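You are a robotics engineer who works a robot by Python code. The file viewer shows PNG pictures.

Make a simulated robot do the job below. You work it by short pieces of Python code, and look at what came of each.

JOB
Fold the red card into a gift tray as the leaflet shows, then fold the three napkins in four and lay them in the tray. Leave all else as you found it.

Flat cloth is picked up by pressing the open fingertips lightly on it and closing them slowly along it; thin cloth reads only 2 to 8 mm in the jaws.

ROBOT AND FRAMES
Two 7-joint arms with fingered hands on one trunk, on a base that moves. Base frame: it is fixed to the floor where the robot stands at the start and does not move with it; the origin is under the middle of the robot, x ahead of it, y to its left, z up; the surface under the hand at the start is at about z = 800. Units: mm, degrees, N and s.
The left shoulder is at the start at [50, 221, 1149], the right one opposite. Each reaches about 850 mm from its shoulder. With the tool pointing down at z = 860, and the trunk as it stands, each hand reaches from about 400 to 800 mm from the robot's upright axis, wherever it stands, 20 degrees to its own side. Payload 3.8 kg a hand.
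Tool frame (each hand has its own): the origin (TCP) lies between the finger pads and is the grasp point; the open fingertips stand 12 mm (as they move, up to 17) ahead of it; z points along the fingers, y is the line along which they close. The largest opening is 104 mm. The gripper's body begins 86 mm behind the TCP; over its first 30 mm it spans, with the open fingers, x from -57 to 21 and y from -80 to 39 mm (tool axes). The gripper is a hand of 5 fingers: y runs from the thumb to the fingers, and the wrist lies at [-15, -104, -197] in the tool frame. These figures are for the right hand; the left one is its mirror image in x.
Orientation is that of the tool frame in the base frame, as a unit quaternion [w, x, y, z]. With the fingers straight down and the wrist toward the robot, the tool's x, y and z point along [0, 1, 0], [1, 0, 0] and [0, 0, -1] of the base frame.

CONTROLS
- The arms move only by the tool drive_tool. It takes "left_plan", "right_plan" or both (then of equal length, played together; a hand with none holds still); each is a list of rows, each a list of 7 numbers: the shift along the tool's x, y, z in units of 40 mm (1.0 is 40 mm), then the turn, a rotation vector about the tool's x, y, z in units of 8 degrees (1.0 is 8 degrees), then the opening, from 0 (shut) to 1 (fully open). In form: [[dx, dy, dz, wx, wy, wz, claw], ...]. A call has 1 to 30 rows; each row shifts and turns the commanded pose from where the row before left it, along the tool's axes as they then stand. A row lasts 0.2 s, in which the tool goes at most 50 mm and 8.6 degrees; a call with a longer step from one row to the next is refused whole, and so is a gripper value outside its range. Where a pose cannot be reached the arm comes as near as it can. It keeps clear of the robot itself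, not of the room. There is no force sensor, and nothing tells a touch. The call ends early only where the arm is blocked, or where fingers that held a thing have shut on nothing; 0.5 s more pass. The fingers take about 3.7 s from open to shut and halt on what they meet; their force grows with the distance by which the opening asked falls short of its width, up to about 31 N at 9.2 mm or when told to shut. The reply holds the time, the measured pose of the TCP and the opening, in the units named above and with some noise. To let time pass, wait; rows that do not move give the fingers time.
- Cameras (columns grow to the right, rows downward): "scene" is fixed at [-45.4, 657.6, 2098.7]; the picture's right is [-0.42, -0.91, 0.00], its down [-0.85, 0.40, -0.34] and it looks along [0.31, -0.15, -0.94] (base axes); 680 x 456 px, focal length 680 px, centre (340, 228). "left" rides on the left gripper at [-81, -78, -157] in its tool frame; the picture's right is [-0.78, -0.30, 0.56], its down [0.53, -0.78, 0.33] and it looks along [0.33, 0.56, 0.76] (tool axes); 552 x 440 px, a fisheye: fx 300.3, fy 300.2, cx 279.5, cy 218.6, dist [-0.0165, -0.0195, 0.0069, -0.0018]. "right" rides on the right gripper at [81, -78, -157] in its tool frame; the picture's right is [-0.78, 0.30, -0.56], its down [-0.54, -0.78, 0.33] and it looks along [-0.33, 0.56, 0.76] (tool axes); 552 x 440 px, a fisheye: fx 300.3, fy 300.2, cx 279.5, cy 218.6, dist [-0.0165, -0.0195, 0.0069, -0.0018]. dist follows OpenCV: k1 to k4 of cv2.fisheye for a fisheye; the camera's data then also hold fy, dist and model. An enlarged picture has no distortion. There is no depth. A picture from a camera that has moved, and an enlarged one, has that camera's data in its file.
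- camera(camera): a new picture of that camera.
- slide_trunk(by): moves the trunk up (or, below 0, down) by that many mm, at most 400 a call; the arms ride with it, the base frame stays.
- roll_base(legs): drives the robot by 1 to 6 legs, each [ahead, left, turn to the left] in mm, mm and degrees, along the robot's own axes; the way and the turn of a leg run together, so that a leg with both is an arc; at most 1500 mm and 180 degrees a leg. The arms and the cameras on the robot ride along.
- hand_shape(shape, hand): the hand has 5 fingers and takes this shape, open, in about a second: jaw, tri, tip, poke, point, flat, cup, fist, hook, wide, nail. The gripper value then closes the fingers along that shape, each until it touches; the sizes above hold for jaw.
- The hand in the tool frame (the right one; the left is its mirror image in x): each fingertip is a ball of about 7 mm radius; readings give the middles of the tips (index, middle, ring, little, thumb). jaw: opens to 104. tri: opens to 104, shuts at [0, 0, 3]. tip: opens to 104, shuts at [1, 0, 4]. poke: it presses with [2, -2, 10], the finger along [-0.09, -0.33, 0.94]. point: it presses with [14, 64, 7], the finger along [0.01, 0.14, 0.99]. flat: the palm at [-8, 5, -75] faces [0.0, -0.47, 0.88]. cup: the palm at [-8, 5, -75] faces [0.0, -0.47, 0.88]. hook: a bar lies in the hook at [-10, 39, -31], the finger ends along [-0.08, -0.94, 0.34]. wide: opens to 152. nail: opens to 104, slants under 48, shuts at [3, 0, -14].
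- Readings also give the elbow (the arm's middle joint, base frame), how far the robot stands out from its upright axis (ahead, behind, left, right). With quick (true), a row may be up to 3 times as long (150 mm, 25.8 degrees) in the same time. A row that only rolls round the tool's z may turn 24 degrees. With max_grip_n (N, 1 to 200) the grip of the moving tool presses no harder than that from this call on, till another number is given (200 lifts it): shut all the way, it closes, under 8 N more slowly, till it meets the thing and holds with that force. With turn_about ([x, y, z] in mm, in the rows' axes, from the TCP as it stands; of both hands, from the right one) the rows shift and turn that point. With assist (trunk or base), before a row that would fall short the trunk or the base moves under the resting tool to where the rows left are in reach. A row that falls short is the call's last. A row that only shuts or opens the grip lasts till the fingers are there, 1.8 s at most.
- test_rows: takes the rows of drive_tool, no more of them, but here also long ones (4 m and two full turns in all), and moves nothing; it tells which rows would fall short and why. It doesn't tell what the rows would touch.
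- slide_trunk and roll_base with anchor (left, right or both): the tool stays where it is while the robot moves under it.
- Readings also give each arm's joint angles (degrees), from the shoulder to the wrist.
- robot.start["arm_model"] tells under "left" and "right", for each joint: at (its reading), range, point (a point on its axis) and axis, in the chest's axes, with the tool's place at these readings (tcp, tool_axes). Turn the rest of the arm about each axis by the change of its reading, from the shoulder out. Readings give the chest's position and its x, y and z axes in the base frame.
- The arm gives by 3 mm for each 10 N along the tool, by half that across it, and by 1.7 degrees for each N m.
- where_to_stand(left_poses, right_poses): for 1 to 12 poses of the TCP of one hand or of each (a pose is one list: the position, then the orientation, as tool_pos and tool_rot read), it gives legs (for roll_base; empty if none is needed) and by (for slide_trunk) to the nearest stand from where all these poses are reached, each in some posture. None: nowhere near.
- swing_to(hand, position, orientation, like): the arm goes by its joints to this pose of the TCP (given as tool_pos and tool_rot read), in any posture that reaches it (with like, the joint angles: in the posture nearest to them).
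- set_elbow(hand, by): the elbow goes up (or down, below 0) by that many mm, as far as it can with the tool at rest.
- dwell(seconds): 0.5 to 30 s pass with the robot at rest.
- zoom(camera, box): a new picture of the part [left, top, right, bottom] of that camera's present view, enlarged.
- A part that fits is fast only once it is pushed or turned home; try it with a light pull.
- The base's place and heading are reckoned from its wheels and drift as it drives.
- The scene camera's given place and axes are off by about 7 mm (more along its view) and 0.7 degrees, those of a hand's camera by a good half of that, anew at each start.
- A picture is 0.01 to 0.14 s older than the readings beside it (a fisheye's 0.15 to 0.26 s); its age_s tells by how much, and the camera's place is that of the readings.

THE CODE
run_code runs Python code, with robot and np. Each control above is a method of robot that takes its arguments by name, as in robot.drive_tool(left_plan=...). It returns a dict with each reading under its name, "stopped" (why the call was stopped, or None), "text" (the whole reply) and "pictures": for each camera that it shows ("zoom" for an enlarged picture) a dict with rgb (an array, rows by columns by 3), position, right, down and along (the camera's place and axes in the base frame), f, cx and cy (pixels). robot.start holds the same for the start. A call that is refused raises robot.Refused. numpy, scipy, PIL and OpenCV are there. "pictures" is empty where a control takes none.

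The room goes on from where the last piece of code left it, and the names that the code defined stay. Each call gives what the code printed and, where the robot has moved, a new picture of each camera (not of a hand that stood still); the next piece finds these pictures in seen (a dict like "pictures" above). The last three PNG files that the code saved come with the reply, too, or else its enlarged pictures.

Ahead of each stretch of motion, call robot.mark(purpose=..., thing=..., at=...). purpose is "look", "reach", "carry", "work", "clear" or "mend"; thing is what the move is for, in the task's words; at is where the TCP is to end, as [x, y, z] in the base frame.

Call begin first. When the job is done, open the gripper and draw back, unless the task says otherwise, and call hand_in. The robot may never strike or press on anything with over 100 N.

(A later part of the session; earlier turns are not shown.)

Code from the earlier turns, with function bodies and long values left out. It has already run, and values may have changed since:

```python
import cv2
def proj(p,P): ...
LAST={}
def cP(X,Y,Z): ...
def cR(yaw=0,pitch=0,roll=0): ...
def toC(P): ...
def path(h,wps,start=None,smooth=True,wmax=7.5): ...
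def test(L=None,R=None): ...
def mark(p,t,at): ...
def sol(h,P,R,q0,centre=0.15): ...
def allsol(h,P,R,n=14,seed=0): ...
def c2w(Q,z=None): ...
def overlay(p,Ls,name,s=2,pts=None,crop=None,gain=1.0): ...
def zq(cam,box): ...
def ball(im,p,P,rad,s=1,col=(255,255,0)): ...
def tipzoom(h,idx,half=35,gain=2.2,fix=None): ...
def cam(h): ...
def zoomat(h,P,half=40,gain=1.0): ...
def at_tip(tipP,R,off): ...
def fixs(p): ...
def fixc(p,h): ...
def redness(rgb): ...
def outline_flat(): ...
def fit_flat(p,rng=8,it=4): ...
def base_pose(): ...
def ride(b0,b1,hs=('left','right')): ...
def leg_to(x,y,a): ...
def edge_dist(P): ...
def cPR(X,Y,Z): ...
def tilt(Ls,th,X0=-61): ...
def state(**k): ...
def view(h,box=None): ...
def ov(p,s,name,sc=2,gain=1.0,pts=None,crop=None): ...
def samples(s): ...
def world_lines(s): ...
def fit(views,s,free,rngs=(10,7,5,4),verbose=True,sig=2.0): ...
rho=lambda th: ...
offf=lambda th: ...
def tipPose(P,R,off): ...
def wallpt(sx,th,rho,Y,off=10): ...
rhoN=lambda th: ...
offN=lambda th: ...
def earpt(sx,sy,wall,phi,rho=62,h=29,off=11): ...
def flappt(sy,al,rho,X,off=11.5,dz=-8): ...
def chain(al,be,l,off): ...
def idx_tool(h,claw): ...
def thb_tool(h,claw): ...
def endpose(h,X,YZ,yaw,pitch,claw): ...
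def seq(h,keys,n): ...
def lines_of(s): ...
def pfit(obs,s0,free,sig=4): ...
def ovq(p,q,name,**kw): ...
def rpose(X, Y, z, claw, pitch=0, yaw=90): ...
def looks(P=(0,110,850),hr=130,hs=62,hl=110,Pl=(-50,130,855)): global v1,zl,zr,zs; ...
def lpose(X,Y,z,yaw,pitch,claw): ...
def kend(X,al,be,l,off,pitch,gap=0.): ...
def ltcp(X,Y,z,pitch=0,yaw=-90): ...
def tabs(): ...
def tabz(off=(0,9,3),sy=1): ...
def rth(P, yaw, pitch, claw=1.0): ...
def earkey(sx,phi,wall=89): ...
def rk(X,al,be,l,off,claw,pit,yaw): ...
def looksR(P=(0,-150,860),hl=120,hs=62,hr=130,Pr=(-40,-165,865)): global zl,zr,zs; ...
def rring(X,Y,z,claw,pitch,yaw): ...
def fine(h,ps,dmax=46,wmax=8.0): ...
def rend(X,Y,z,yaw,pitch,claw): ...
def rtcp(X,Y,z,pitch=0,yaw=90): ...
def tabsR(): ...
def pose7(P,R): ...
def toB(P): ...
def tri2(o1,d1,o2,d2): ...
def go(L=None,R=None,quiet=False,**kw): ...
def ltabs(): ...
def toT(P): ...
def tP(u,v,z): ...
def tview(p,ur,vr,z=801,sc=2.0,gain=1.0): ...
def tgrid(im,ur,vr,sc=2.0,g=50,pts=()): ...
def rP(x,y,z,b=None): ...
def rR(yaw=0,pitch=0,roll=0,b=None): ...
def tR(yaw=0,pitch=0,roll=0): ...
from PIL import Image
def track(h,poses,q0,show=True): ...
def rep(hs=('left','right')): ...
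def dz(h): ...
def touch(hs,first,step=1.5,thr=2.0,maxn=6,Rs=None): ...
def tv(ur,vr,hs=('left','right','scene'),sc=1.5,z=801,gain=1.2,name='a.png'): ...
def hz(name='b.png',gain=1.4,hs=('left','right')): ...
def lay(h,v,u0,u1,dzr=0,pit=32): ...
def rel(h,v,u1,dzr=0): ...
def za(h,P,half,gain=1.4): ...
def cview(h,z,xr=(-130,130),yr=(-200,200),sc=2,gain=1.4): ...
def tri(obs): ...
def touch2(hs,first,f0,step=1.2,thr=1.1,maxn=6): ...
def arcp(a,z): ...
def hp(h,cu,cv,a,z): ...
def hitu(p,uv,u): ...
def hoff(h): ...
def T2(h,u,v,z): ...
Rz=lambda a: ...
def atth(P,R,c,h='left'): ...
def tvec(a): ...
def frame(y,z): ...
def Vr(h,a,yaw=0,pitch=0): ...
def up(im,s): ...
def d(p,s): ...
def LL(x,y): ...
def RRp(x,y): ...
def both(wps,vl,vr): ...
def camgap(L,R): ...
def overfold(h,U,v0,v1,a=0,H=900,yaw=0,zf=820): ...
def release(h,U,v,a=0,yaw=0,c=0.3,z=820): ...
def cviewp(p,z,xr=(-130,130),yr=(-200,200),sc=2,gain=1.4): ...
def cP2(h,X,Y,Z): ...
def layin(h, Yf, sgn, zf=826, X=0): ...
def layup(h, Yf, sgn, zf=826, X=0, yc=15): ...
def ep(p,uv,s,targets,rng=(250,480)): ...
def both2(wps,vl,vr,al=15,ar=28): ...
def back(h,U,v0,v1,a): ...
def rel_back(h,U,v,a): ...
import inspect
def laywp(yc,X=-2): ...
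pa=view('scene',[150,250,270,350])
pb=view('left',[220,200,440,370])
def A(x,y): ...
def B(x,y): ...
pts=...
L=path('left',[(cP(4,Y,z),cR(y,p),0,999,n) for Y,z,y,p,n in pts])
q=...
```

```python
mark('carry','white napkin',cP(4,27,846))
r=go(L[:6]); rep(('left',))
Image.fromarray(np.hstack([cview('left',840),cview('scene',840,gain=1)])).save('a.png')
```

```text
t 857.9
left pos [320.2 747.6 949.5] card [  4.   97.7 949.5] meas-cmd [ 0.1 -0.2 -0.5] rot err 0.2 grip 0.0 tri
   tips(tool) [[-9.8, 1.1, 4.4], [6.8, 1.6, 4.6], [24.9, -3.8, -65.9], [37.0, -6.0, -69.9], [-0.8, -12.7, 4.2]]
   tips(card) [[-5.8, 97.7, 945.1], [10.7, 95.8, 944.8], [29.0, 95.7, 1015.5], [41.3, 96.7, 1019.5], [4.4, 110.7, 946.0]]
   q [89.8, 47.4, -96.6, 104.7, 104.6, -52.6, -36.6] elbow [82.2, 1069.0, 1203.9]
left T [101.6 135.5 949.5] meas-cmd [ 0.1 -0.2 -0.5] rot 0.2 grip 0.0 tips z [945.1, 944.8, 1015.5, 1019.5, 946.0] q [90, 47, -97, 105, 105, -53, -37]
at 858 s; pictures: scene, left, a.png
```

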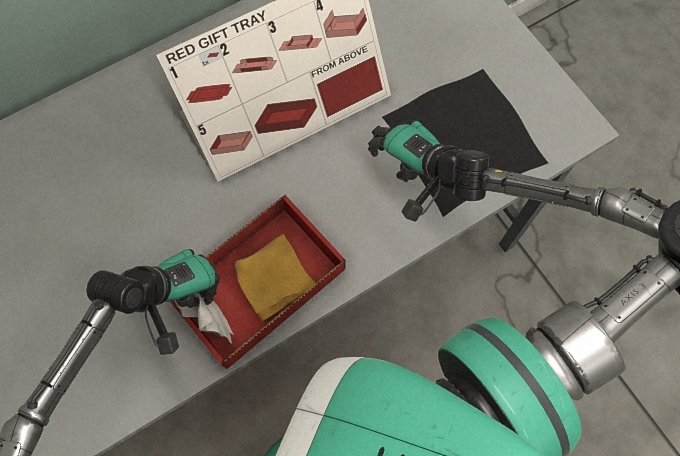

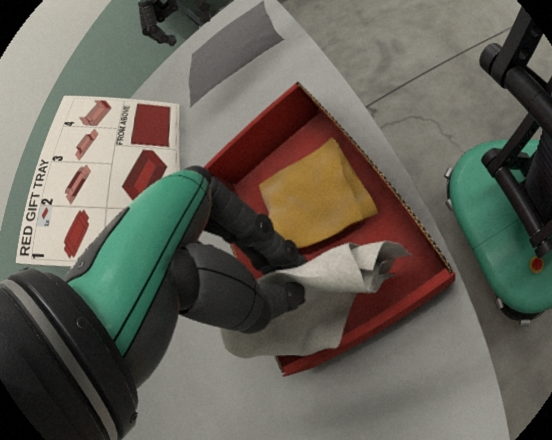

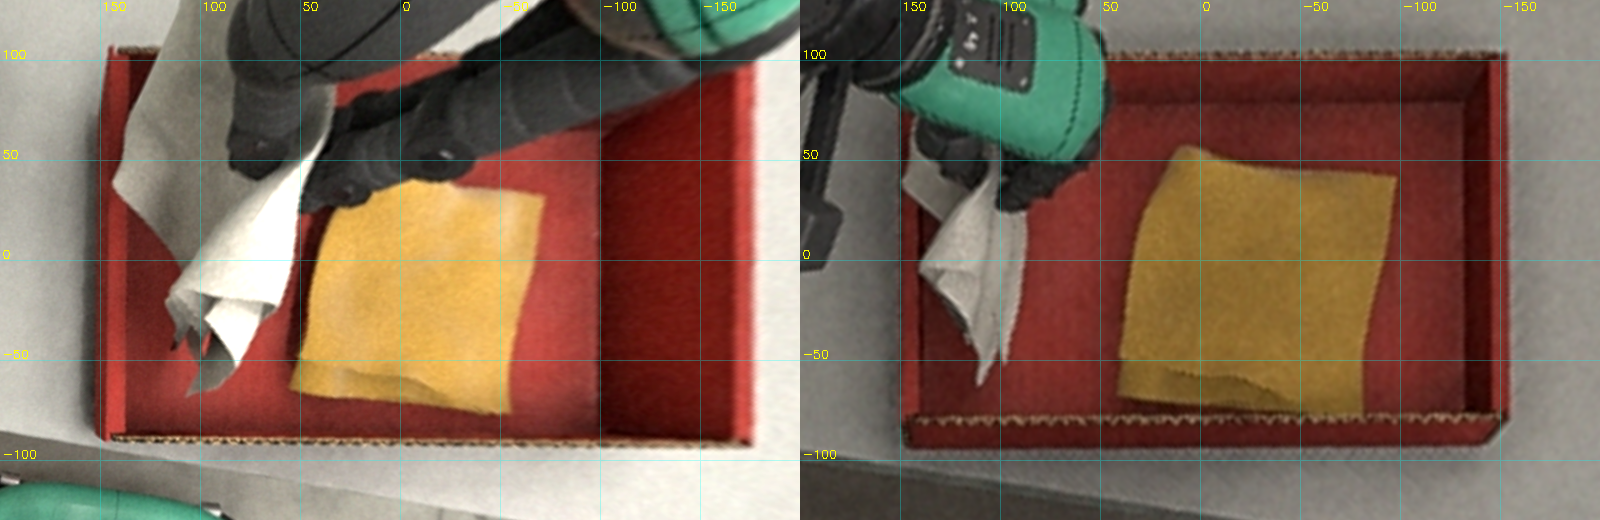

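```python
pa=view('scene',[140,270,260,350]); pb=view('left',[210,210,430,400])
Image.fromarray(np.hstack([cv2.resize(pa['rgb'],(1020,684)),cv2.resize(pb['rgb'],(684,684))])).save('a.png')
print(pa['rgb'].shape,pb['rgb'].shape)
```

```text
(456, 680, 3) (552, 552, 3)
at 858 s; pictures: a.png
```

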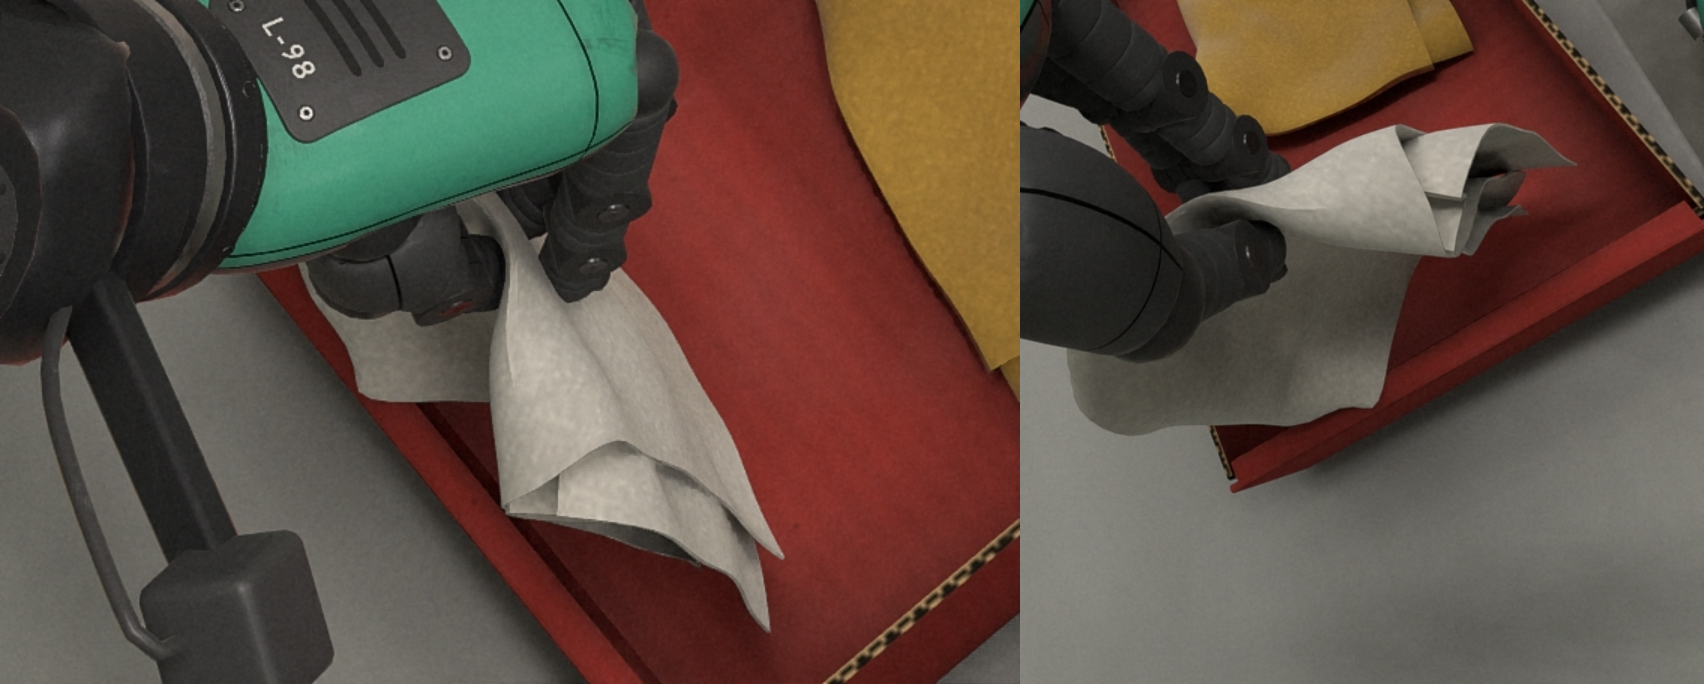

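```python
pts=[(98,922,-96,-10,3),(92,897,-95,-17,2),(69,870,-93,-25,3),(45,853,-91,-32,2),(24,846,-90,-36,3)]
L=path('left',[(cP(4,Y,z),cR(y,p),0,999,n) for Y,z,y,p,n in pts])
mark('carry','white napkin',cP(4,24,846))
r=go(L,quiet=True); rep(('left',))
pa=view('scene',[170,230,320,370]); pb=view('left')
Image.fromarray(np.hstack([cview('left',815),cview('scene',815,gain=1)])).save('a.png')
Image.fromarray(pa['rgb']).resize((1360,912)).save('b.png')
```

```text
left T [112.8  62.  846.7] meas-cmd [-0.  -0.6  0.7] rot 0.2 grip 0.0 tips z [842.5, 842.0, 902.2, 906.7, 851.8] q [88, 8, -108, 74, 90, -69, -14]
at 861 s; pictures: scene, left, a.png, b.png
```

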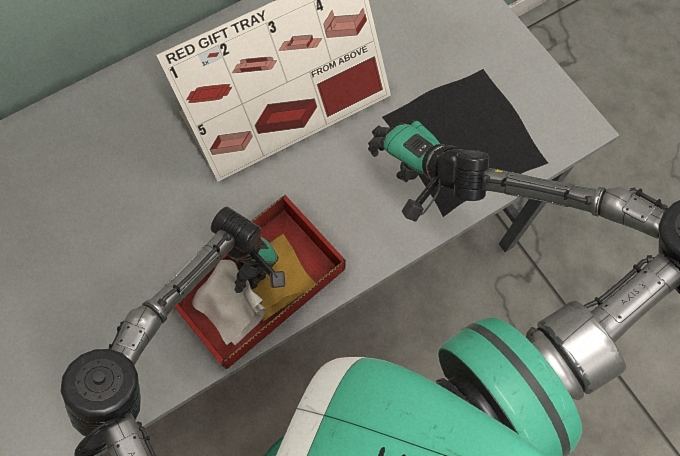

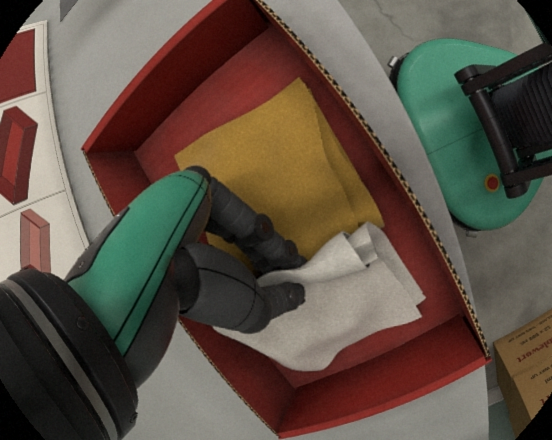

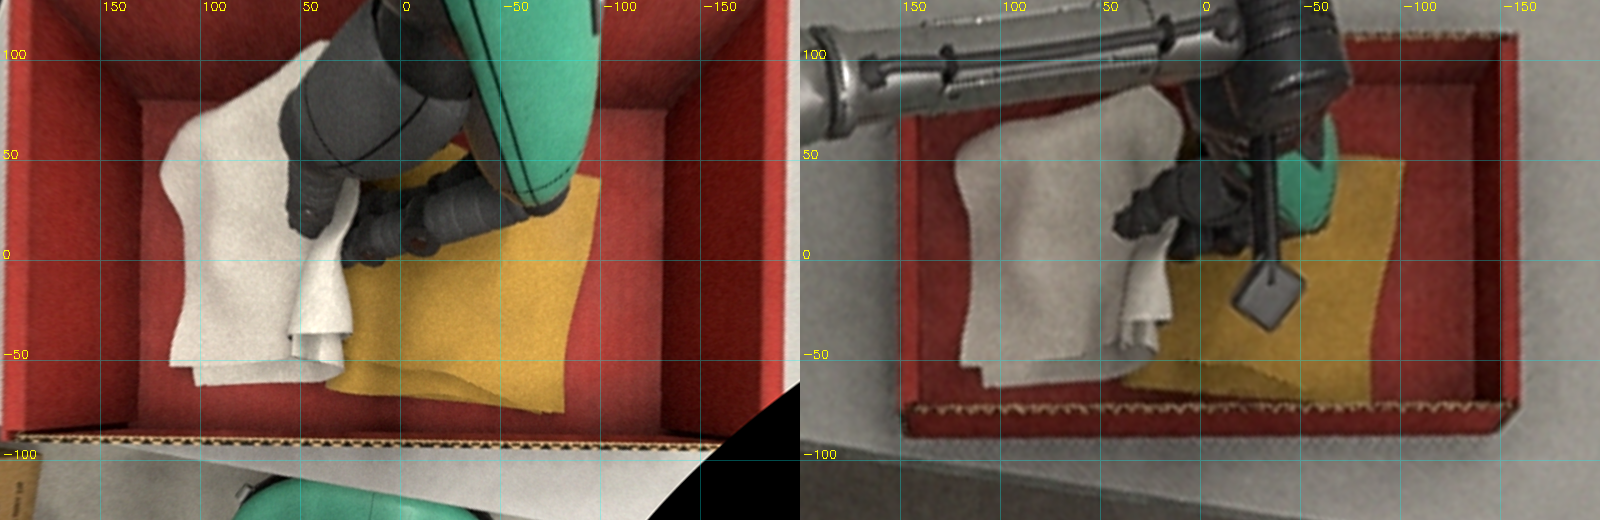

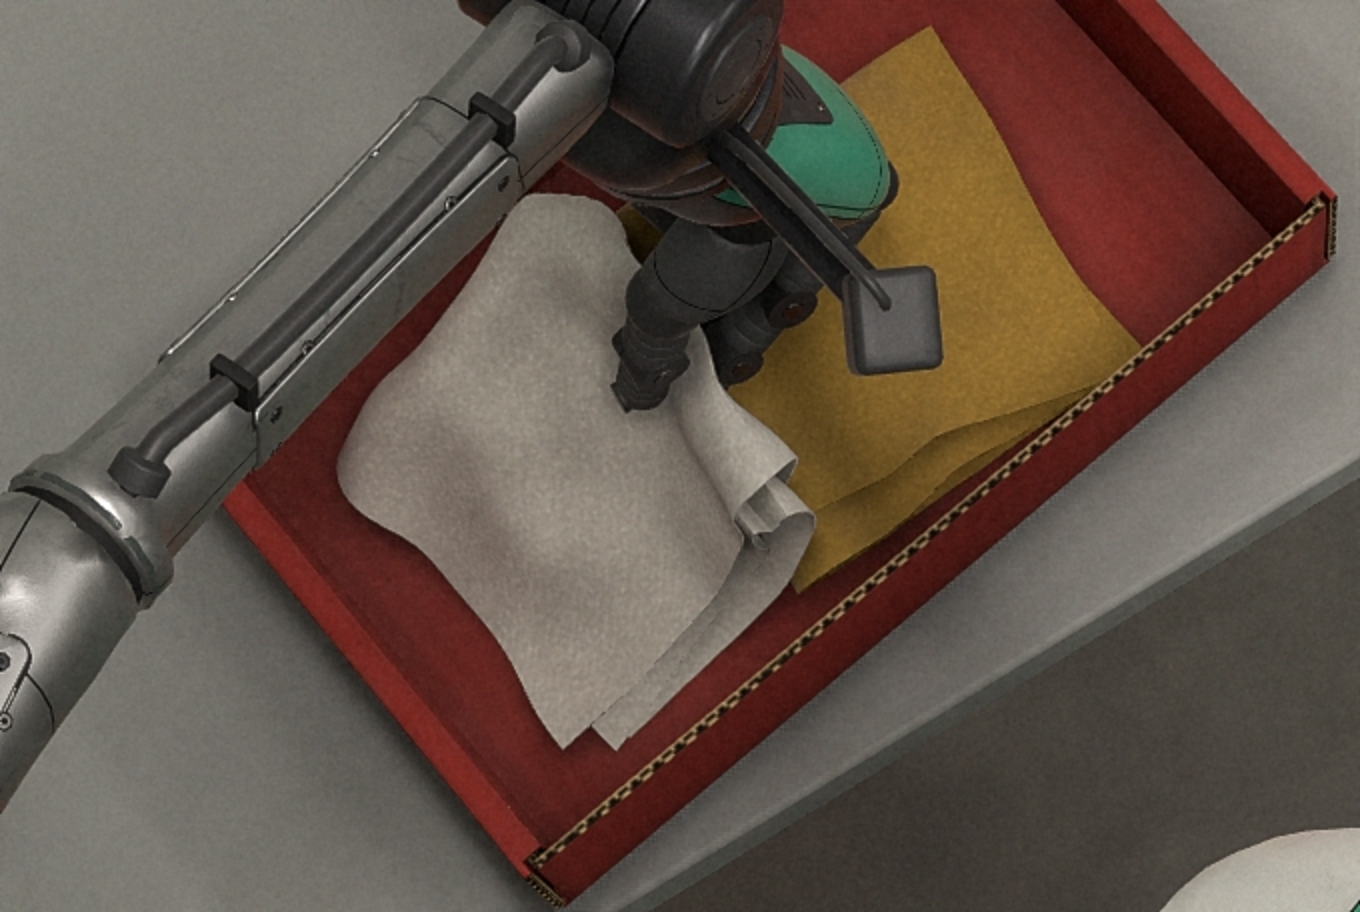

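```python
L=path('left',[(cP(4,15,845),cR(-90,-45),0,999,3),(cP(4,8,846),cR(-90,-46),0.14,999,3),(cP(4,-14,852),cR(-90,-45),0.26,999,3),(cP(4,-28,868),cR(-88,-40),0.3,999,2),(cP(4,-28,925),cR(-80,-26),0.4,999,3)])
test(L)
mark('clear','white napkin',cP(4,-28,925))
r=go(L,quiet=True); rep(('left',))
pa=view('scene',[170,230,320,370])
Image.fromarray(np.hstack([cview('left',815),cview('scene',815,gain=1)])).save('a.png')
Image.fromarray(pa['rgb']).resize((1360,912)).save('b.png')
```

```text
test 14 rows: every row is in reach
left fingertips at the last pose, as now bent (base frame): [[347.0, 623.0, 921.0], [362.0, 631.0, 920.0], [390.0, 616.0, 985.0], [401.0, 621.0, 991.0], [350.0, 639.0, 928.0]]
left T [120.2  10.4 925.4] meas-cmd [-0.6 -1.   0.4] rot 0.3 grip 40.6 tips z [909.7, 909.7, 978.5, 985.4, 935.3] q [82, 10, -86, 78, 79, -78, -4]
at 865 s; pictures: scene, left, a.png, b.png
```

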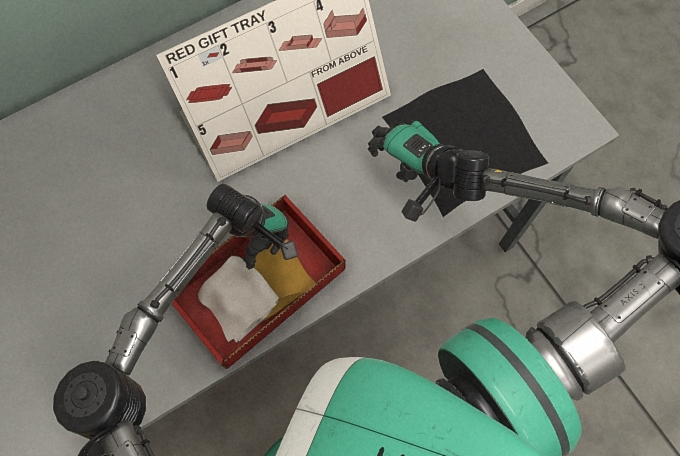

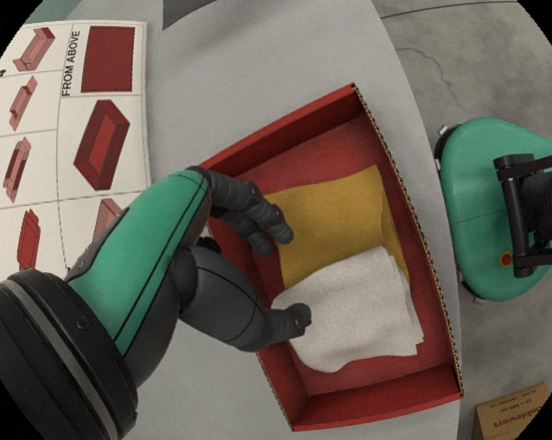

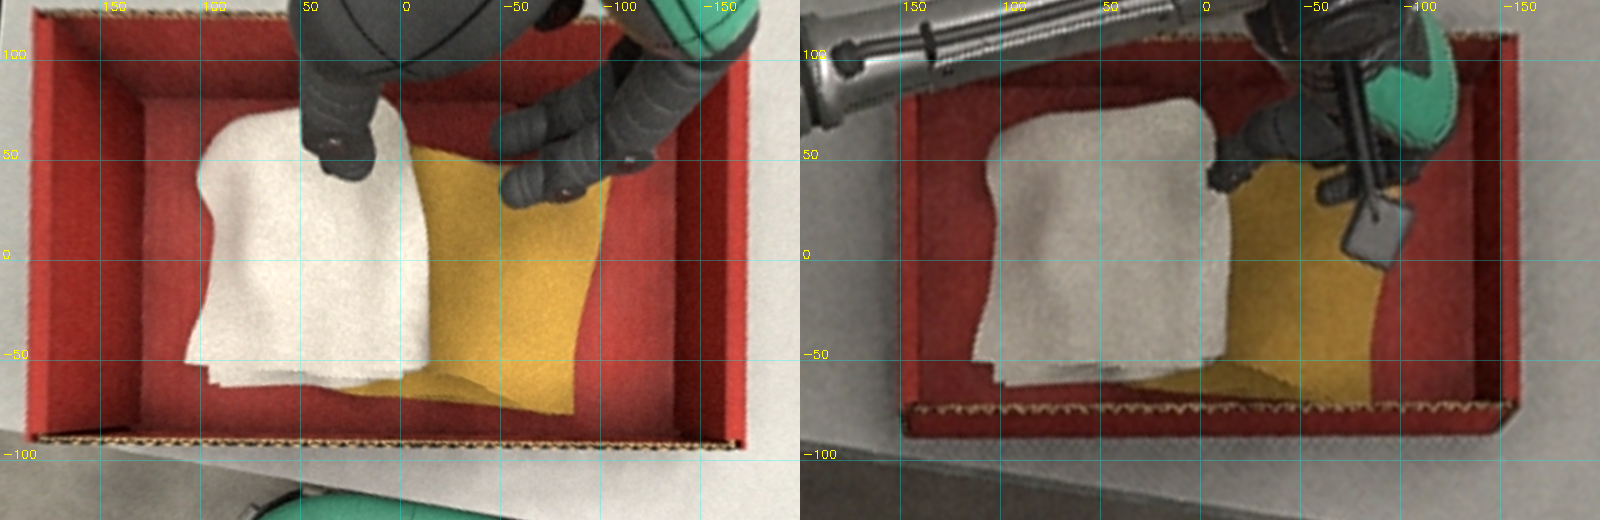

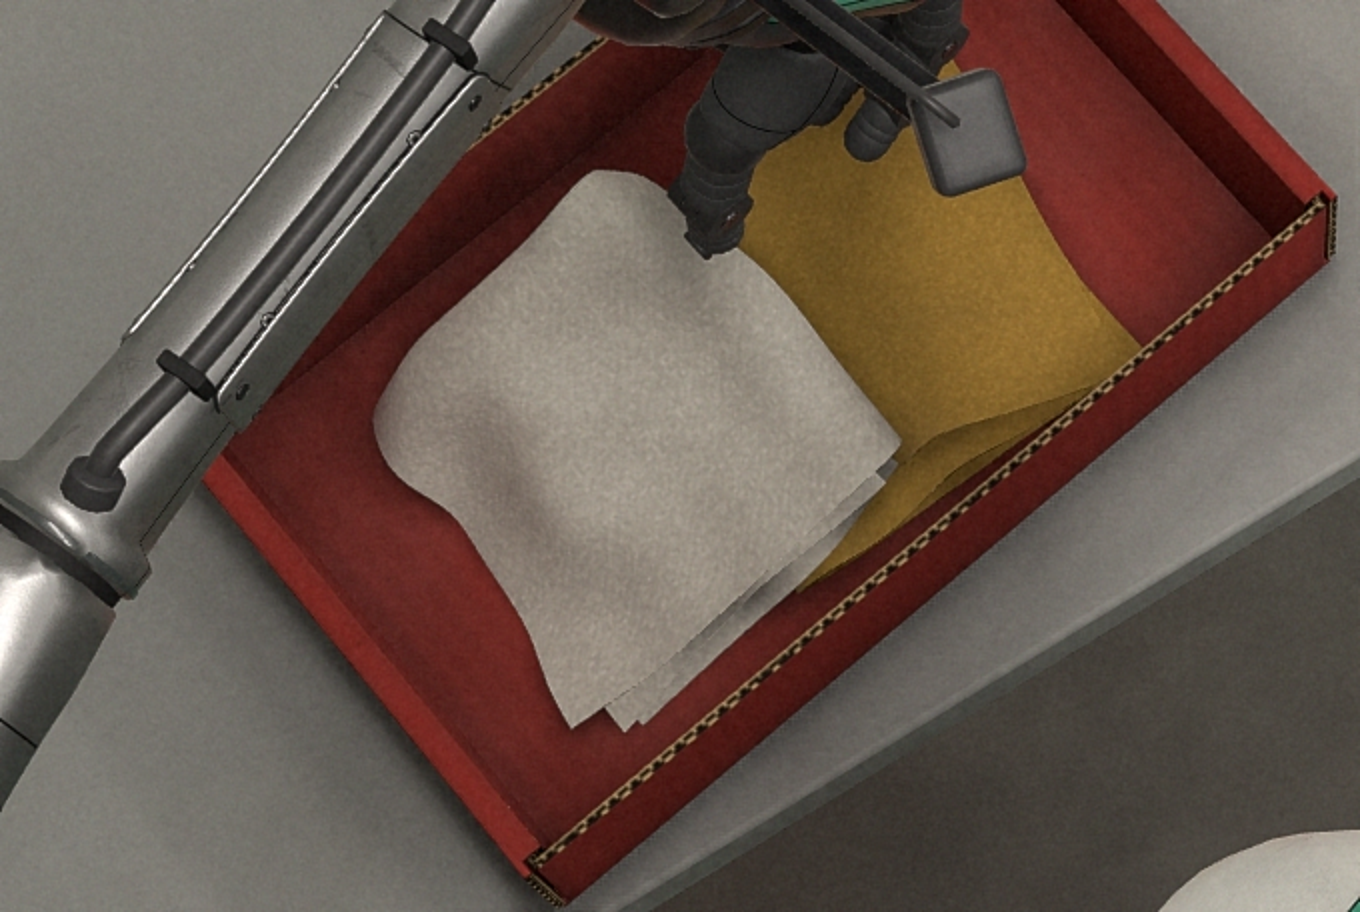

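```python
pa=view('scene',[185,255,260,325]); pb=view('left',[255,235,435,400]); pc=view('right',[0,60,160,300])
def con(im,lo,hi): return np.clip((im.astype(float)-lo)*255/(hi-lo),0,255).astype(np.uint8)
Image.fromarray(np.hstack([cv2.resize(con(pa['rgb'],30,200),(1020,684)),cv2.resize(con(pb['rgb'],30,200),(684,684))])).save('a.png')
Image.fromarray(con(pc['rgb'],10,190)).resize((900,900)).save('b.png')
print(toC(pb['position']),toC(pc['position']))
```

```text
[ -76.   -43.6 1101.5] [-146.8 -229.5 1106.9]
at 865 s; pictures: a.png, b.png
```

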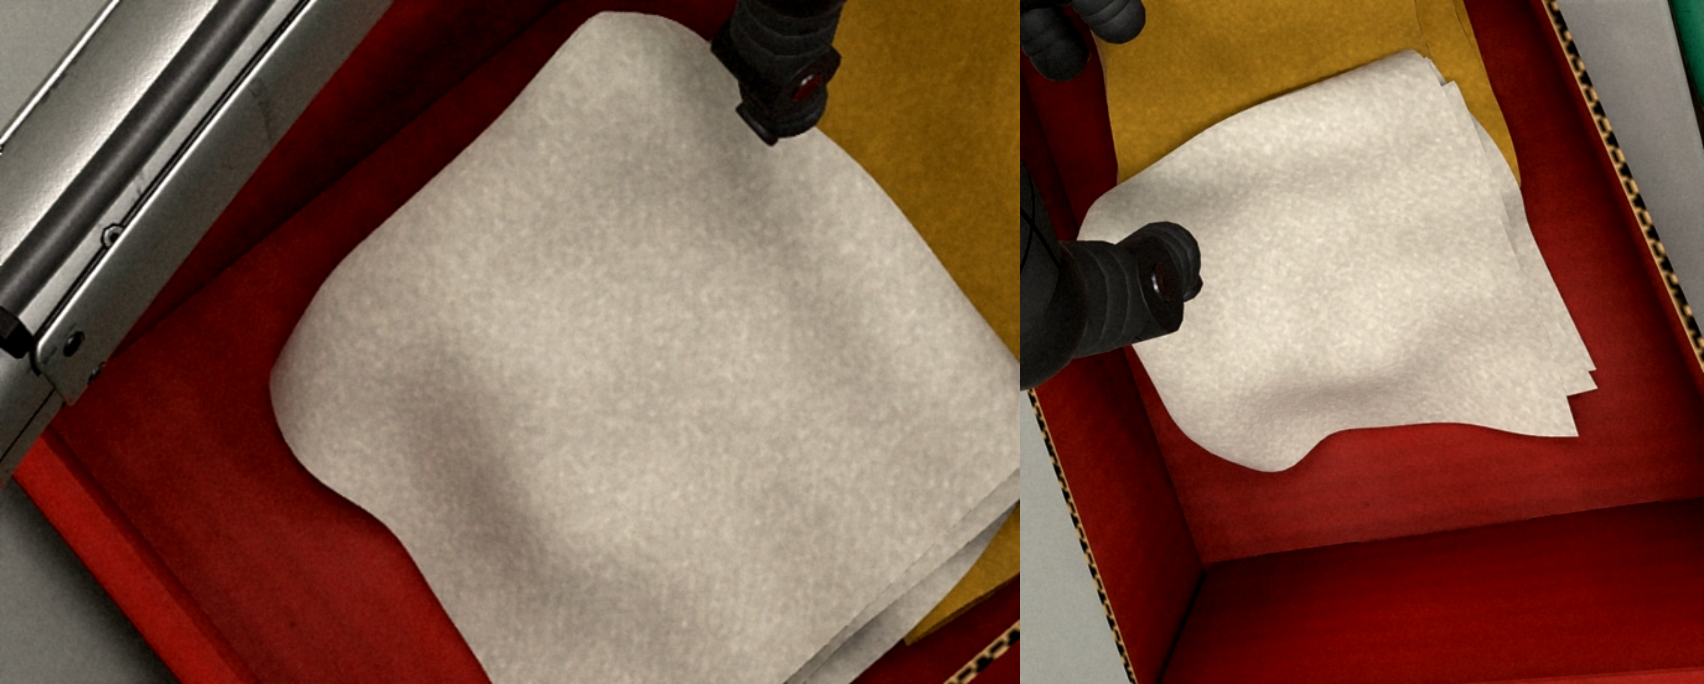

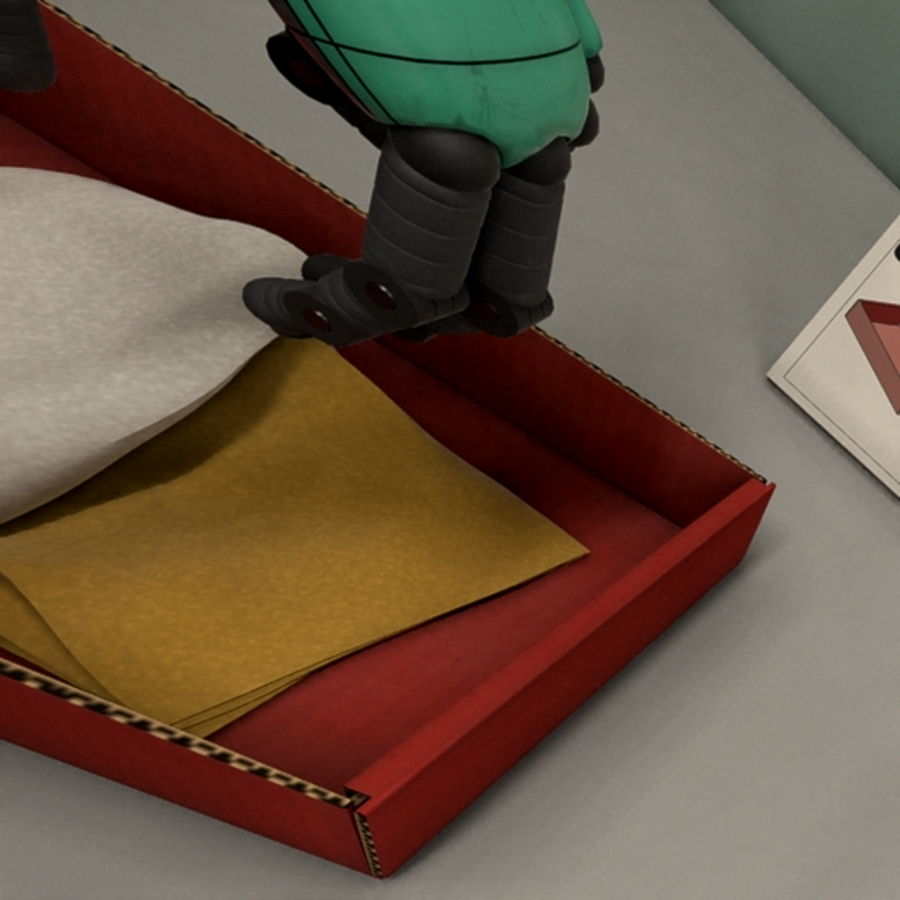

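```python
L=path('left',[(cP(25,30,965),cR(-75,-8),0.5,999,3),(cP(85,150,965),cR(-72,20),0.6,999,4)])
test(L)
P,R,c=L[-1]; print(toC(P+R@np.array([-81,-78,-157])))
```

```text
test 7 rows: every row is in reach
left fingertips at the last pose, as now bent (base frame): [[390.0, 793.0, 971.0], [405.0, 803.0, 971.0], [388.0, 856.0, 1014.0], [394.0, 866.0, 1020.0], [367.0, 842.0, 952.0]]
[ -31.3  245.7 1085.9]
at 865 s; pictures: scene
```

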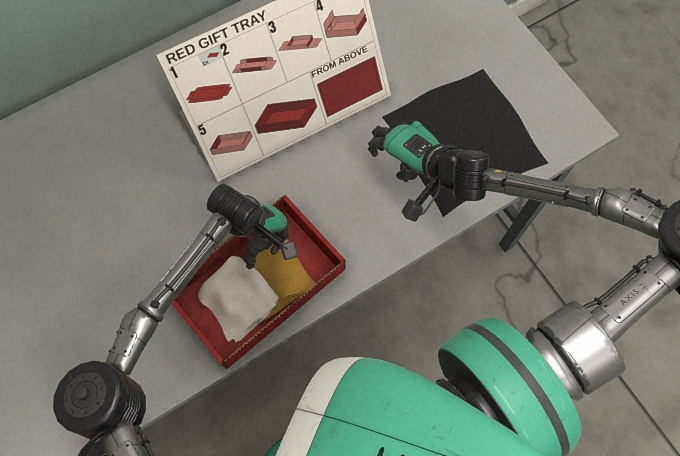

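```python
mark('clear','white napkin',L[-1][0])
r=go(L,quiet=True); rep(('left',))
p=view('left'); uv=proj(p,np.array([cP(20,80,815)]))[0]; print(uv)
pb=view('left',[int(uv[0]-85),int(uv[1]-85),int(uv[0]+85),int(uv[1]+85)])
pa=view('scene',[185,255,290,350])
Image.fromarray(np.hstack([cv2.resize(con(pa['rgb'],20,200),(1020,684)),cv2.resize(con(pb['rgb'],10,200),(900,900))[108:792]])).save('a.png')
```

```text
left T [173.3 198.7 964.6] meas-cmd [-0.  -0.9 -0.4] rot 0.1 grip 61.2 tips z [973.9, 973.4, 1014.4, 1020.0, 948.5] q [60, 61, -66, 102, 108, -38, -43]
[431.86070805 267.34039336]
at 867 s; pictures: scene, left, a.png
```

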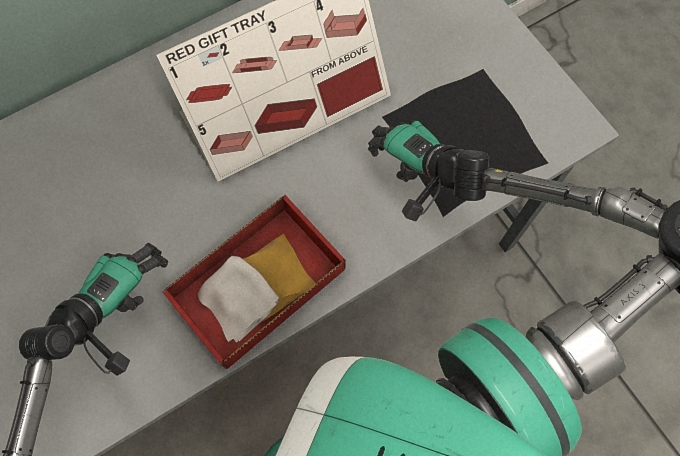

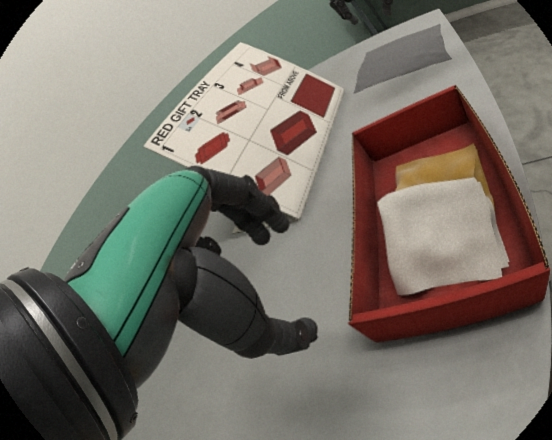

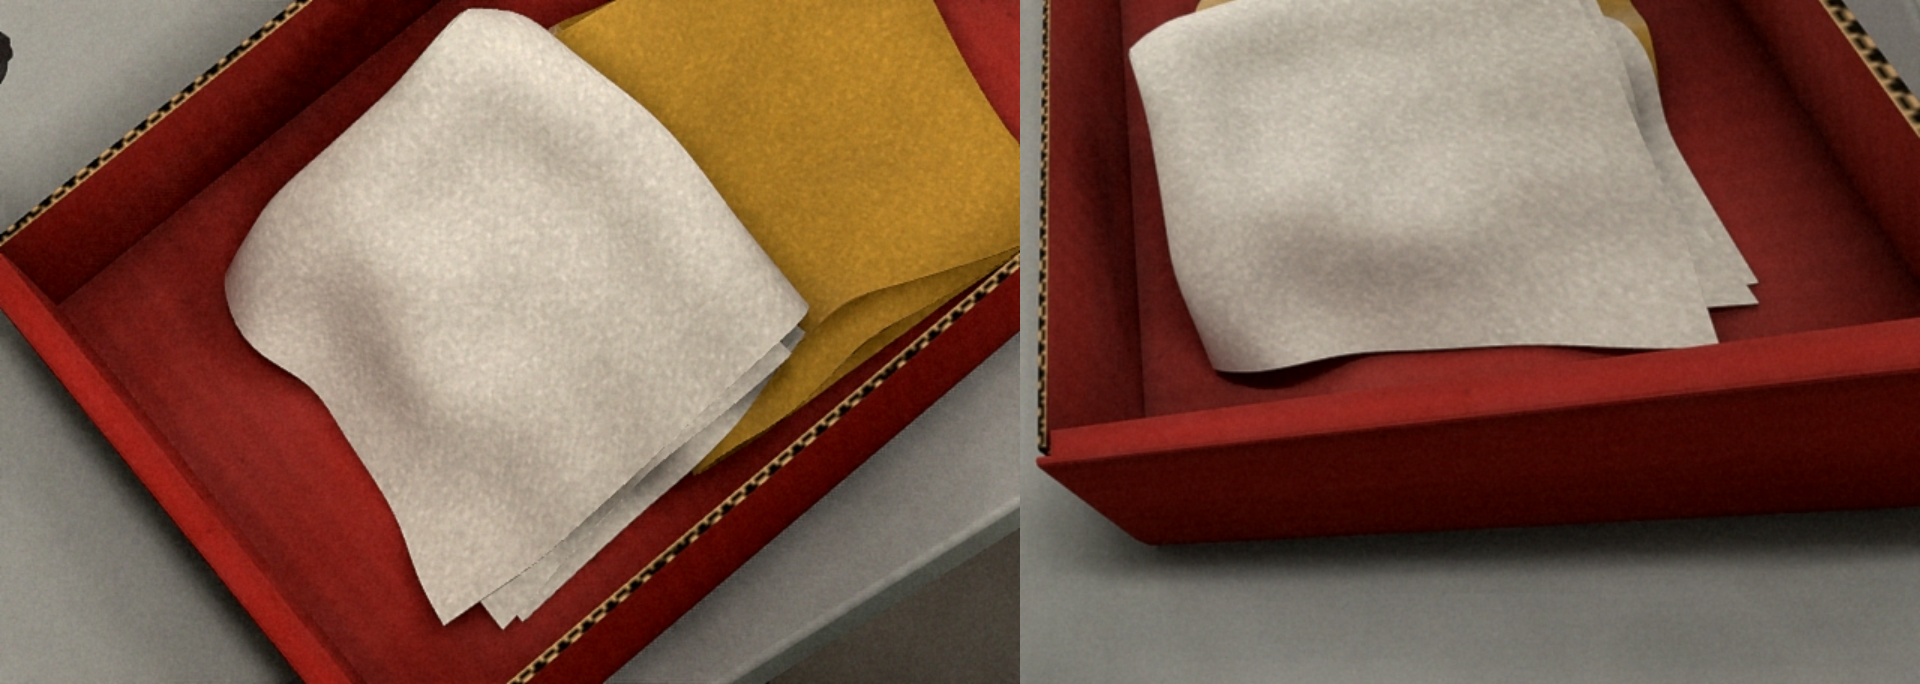

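```python
uv=proj(p,np.array([cP(40,100,815)]))[0]
pb2=view('left',[int(uv[0]-40),int(uv[1]-40),int(uv[0]+40),int(uv[1]+40)])
im=(255*(pb2['rgb']/255.)**0.55).astype(np.uint8)
Image.fromarray(im).resize((1000,1000)).save('a.png')
# plane sweep between scene zoom and left zoom for heights
pbb=view('left',[int(uv[0]-45),int(uv[1]-125),int(uv[0]+115),int(uv[1]+35)])
def rect(p,z,xr=(-80,95),yr=(-30,130),sc=2):
    X=np.arange(xr[1],xr[0],-1/sc); Y=np.arange(yr[1],yr[0],-1/sc); XX,YY=np.meshgrid(X,Y,indexing='ij')
    o=cP(0,0,z); ex=cP(1,0,z)-o; ey=cP(0,1,z)-o
    P=(o+XX[...,None]*ex+YY[...,None]*ey).reshape(-1,3); uv=proj(p,P)-0.5
    g=cv2.remap(p['rgb'].astype(np.float32).mean(2),uv[:,0].reshape(XX.shape).astype(np.float32),uv[:,1].reshape(XX.shape).astype(np.float32),cv2.INTER_CUBIC)
    return g
def hp(g): 
    h=cv2.GaussianBlur(g,(0,0),1.2)-cv2.GaussianBlur(g,(0,0),4); return np.clip(h,-3,3)
best=None
for dx in range(-12,13,2):
    zs=np.arange(795,865,1.5); S=[]
    for z in zs:
        a=hp(rect(pa,z)); b=np.roll(hp(rect(pbb,z)),dx,0)
        bl=lambda x: cv2.GaussianBlur(x,(0,0),10)
        S.append(bl(a*b)/np.sqrt(bl(a*a)*bl(b*b)+1e-6))
    S=np.array(S); sc_=S.max(0)[80:280,80:260].mean(); print(dx,round(float(sc_),3),end='; ')
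    if best is None or sc_>best[0]: best=(sc_,dx,zs[S.argmax(0)],S.max(0))
print(); H=best[2]
print('Y   ',list(range(115,-25,-15)))
for X in range(75,-70,-15): print(X,[int(H[int((95-X)*2),int((130-Y)*2)]) for Y in range(115,-25,-15)])
```

```text
-12 0.197; -10 0.228; -8 0.35; -6 0.355; -4 0.234; -2 0.205; 0 0.192; 2 0.191; 4 0.188; 6 0.187; 8 0.196; 10 0.199; 12 0.193; 
Y    [115, 100, 85, 70, 55, 40, 25, 10, -5, -20]
75 [804, 822, 823, 822, 811, 807, 796, 864, 795, 804]
60 [817, 817, 837, 843, 846, 864, 864, 859, 856, 847]
45 [820, 820, 835, 864, 847, 855, 826, 823, 855, 834]
30 [816, 814, 828, 838, 840, 798, 820, 862, 850, 805]
15 [843, 811, 828, 832, 835, 837, 838, 802, 843, 844]
0 [825, 810, 819, 828, 829, 831, 835, 832, 838, 840]
-15 [810, 810, 813, 823, 825, 828, 831, 862, 835, 835]
-30 [811, 810, 811, 819, 822, 826, 829, 862, 829, 829]
-45 [813, 810, 811, 814, 819, 825, 826, 831, 864, 825]
-60 [838, 807, 805, 805, 808, 819, 819, 849, 825, 825]
at 867 s; pictures: a.png
```

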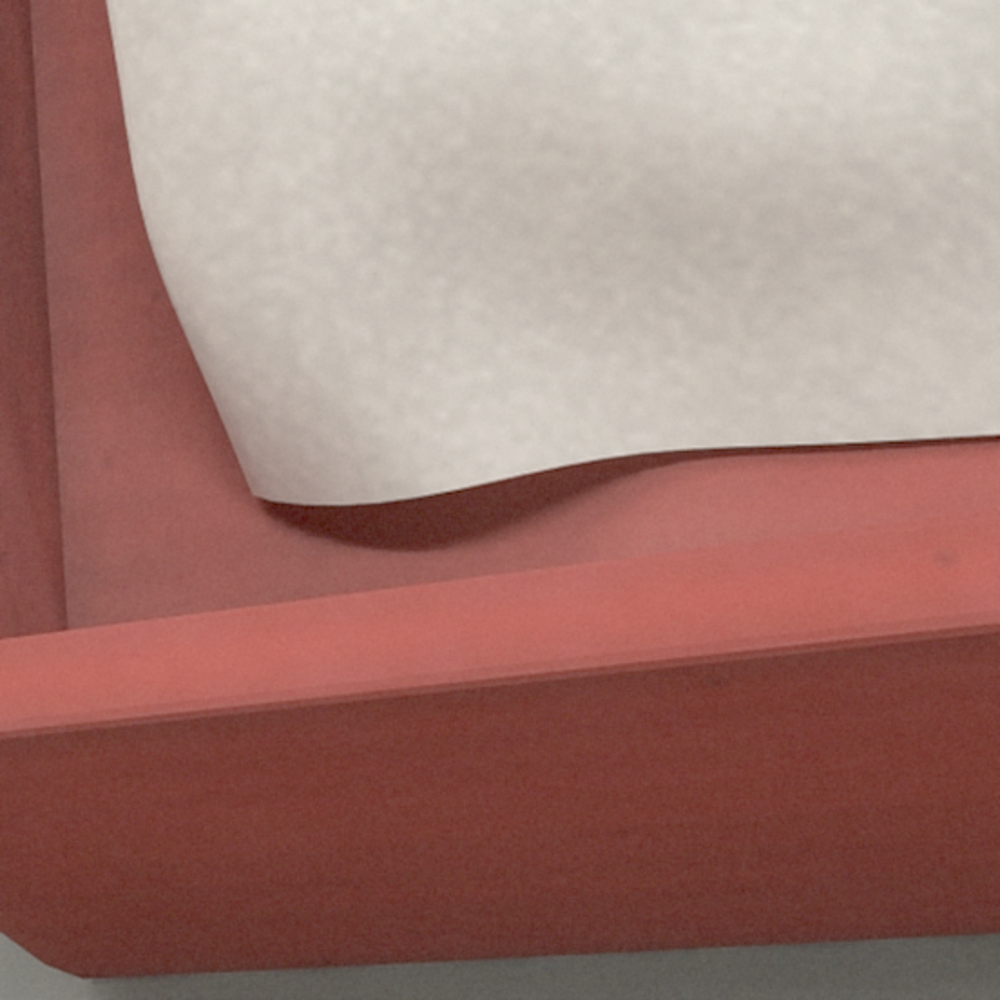

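```python
def avgview(h,box,n=10):
    ps=[view(h,box) for i in range(n)]; p=dict(ps[0]); p['rgb']=np.mean([q['rgb'].astype(np.float32) for q in ps],0); return p
uvs=proj(view('scene'),np.array([cP(10,50,825)]))[0]; uvl=proj(view('left'),np.array([cP(10,50,825)]))[0]
pa=avgview('scene',[int(uvs[0]-50),int(uvs[1]-50),int(uvs[0]+50),int(uvs[1]+50)],12)
pbb=avgview('left',[int(uvl[0]-72),int(uvl[1]-72),int(uvl[0]+72),int(uvl[1]+72)],12)
def hp(g): 
    h=cv2.GaussianBlur(g,(0,0),1.0)-cv2.GaussianBlur(g,(0,0),3.5); return np.clip(h,-2,2)
zs=np.arange(798,860,1.0)
RA=[hp(rect(pa,z)) for z in zs]; RB=[hp(rect(pbb,z)) for z in zs]
bl=lambda x: cv2.GaussianBlur(x,(0,0),7)
SS=[]
for dx in (-8,-7,-6):
    SS.append([bl(a*np.roll(b,dx,0))/np.sqrt(bl(a*a)*bl(np.roll(b,dx,0)**2)+1e-6) for a,b in zip(RA,RB)])
S=np.max(SS,0); H=zs[S.argmax(0)]; Q=S.max(0)
H=cv2.medianBlur((H-798).astype(np.uint8),9)+798.
print('Y  ',' '.join('%3d'%Y for Y in range(110,-20,-7)))
for X in range(77,-70,-7): print('%3d'%X,' '.join(('%3d'%(H[int((95-X)*2),int((130-Y)*2)]-803) if Q[int((95-X)*2),int((130-Y)*2)]>0.4 else '  .') for Y in range(110,-20,-7)))
col=cv2.applyColorMap(np.clip((H-800)*5,0,255).astype(np.uint8),cv2.COLORMAP_TURBO)[...,::-1].copy(); col[Q<0.4]=0
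Image.fromarray(np.hstack([cv2.resize(col,(800,875)),cv2.resize(np.repeat(np.clip((rect(pa,828)-90)*2.6,0,255).astype(np.uint8)[...,None],3,2),(800,875))])).save('a.png')
```

```text
Y   110 103  96  89  82  75  68  61  54  47  40  33  26  19  12   5  -2  -9 -16
 77   .  10   8  20  19  18  17  15   7   7   7   2   .   .  50  42   .   .   .
 70   .  11  12  21  29  30  29  28  27  27  27  18  17  56  54   .   .   .   .
 63  14  14  20  31  34  38  42  44  46  47  43  38  56  56  56  56  55   .   .
 56  14  14  25  31  54  53  56  56  56  51  53  56   .   .   .  56  54  54  54
 49  16  16  25  31  35  38  42  44  47  50   .   .   .   .   .   .  53  53   .
 42  17  17  22  28  33  37  40  43  43   .   .   .   .   .   .   .  52   .   .
 35  14  16  18  24  25  35  38  39  40  41  41   .   .   .   .   .   .  49   .
 28  12  12  14  17   .   .  35  37  37  37  37  39   .   .   .   .  47  47   .
 21  10   9  11   .  24  28  33  34  34  34  35  36  37   .   .   .   .  45   .
 14   8   8  10   .  22  26  30  31  32  33  33  34  34  36   .   .   .   .  41
  7   8   8  10  15  22  26  26  28  29  30  31  32  32  33   .   .  41   .  39
  0   7   7   9   .   .  24  25  25  26  27  28  30  31  32   .  37   .  36  36
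 -7   7   7   9   .   .  22  23  24  24  25  26  28  29  30  33  37  37  33  34
-14   7   6   .  10   .  19  21  22  23  24  25  27  28  30  33  36   .  32  32
-21   7   6   6   .  12  14  20  21  22  23  23  26  27  29  32  34   .  30  30
-28   8   7   7   .  10  12  17  19  20  21  23  25  27  28  30  33   .  27  28
-35   8   7   7   8   9  12  16  17  18  20  23  24  25  26  28  31   .  25  25
-42   9   7   7   8   9  12  13  16  17  19  22  23  24  25  28  29   .  23  23
-49   8   6   7   7   .   .   .  15  16  18  21  23  23  24   .  28   .   .  21
-56  -4   6  30  -1  26  28   3   4   4   6  10  17  16   .  22  22   .   .  -2
-63  56   .  25  30   2   3   3   4   5  10  16  17  16  15  45   8   6  21  23
at 867 s; pictures: a.png
```

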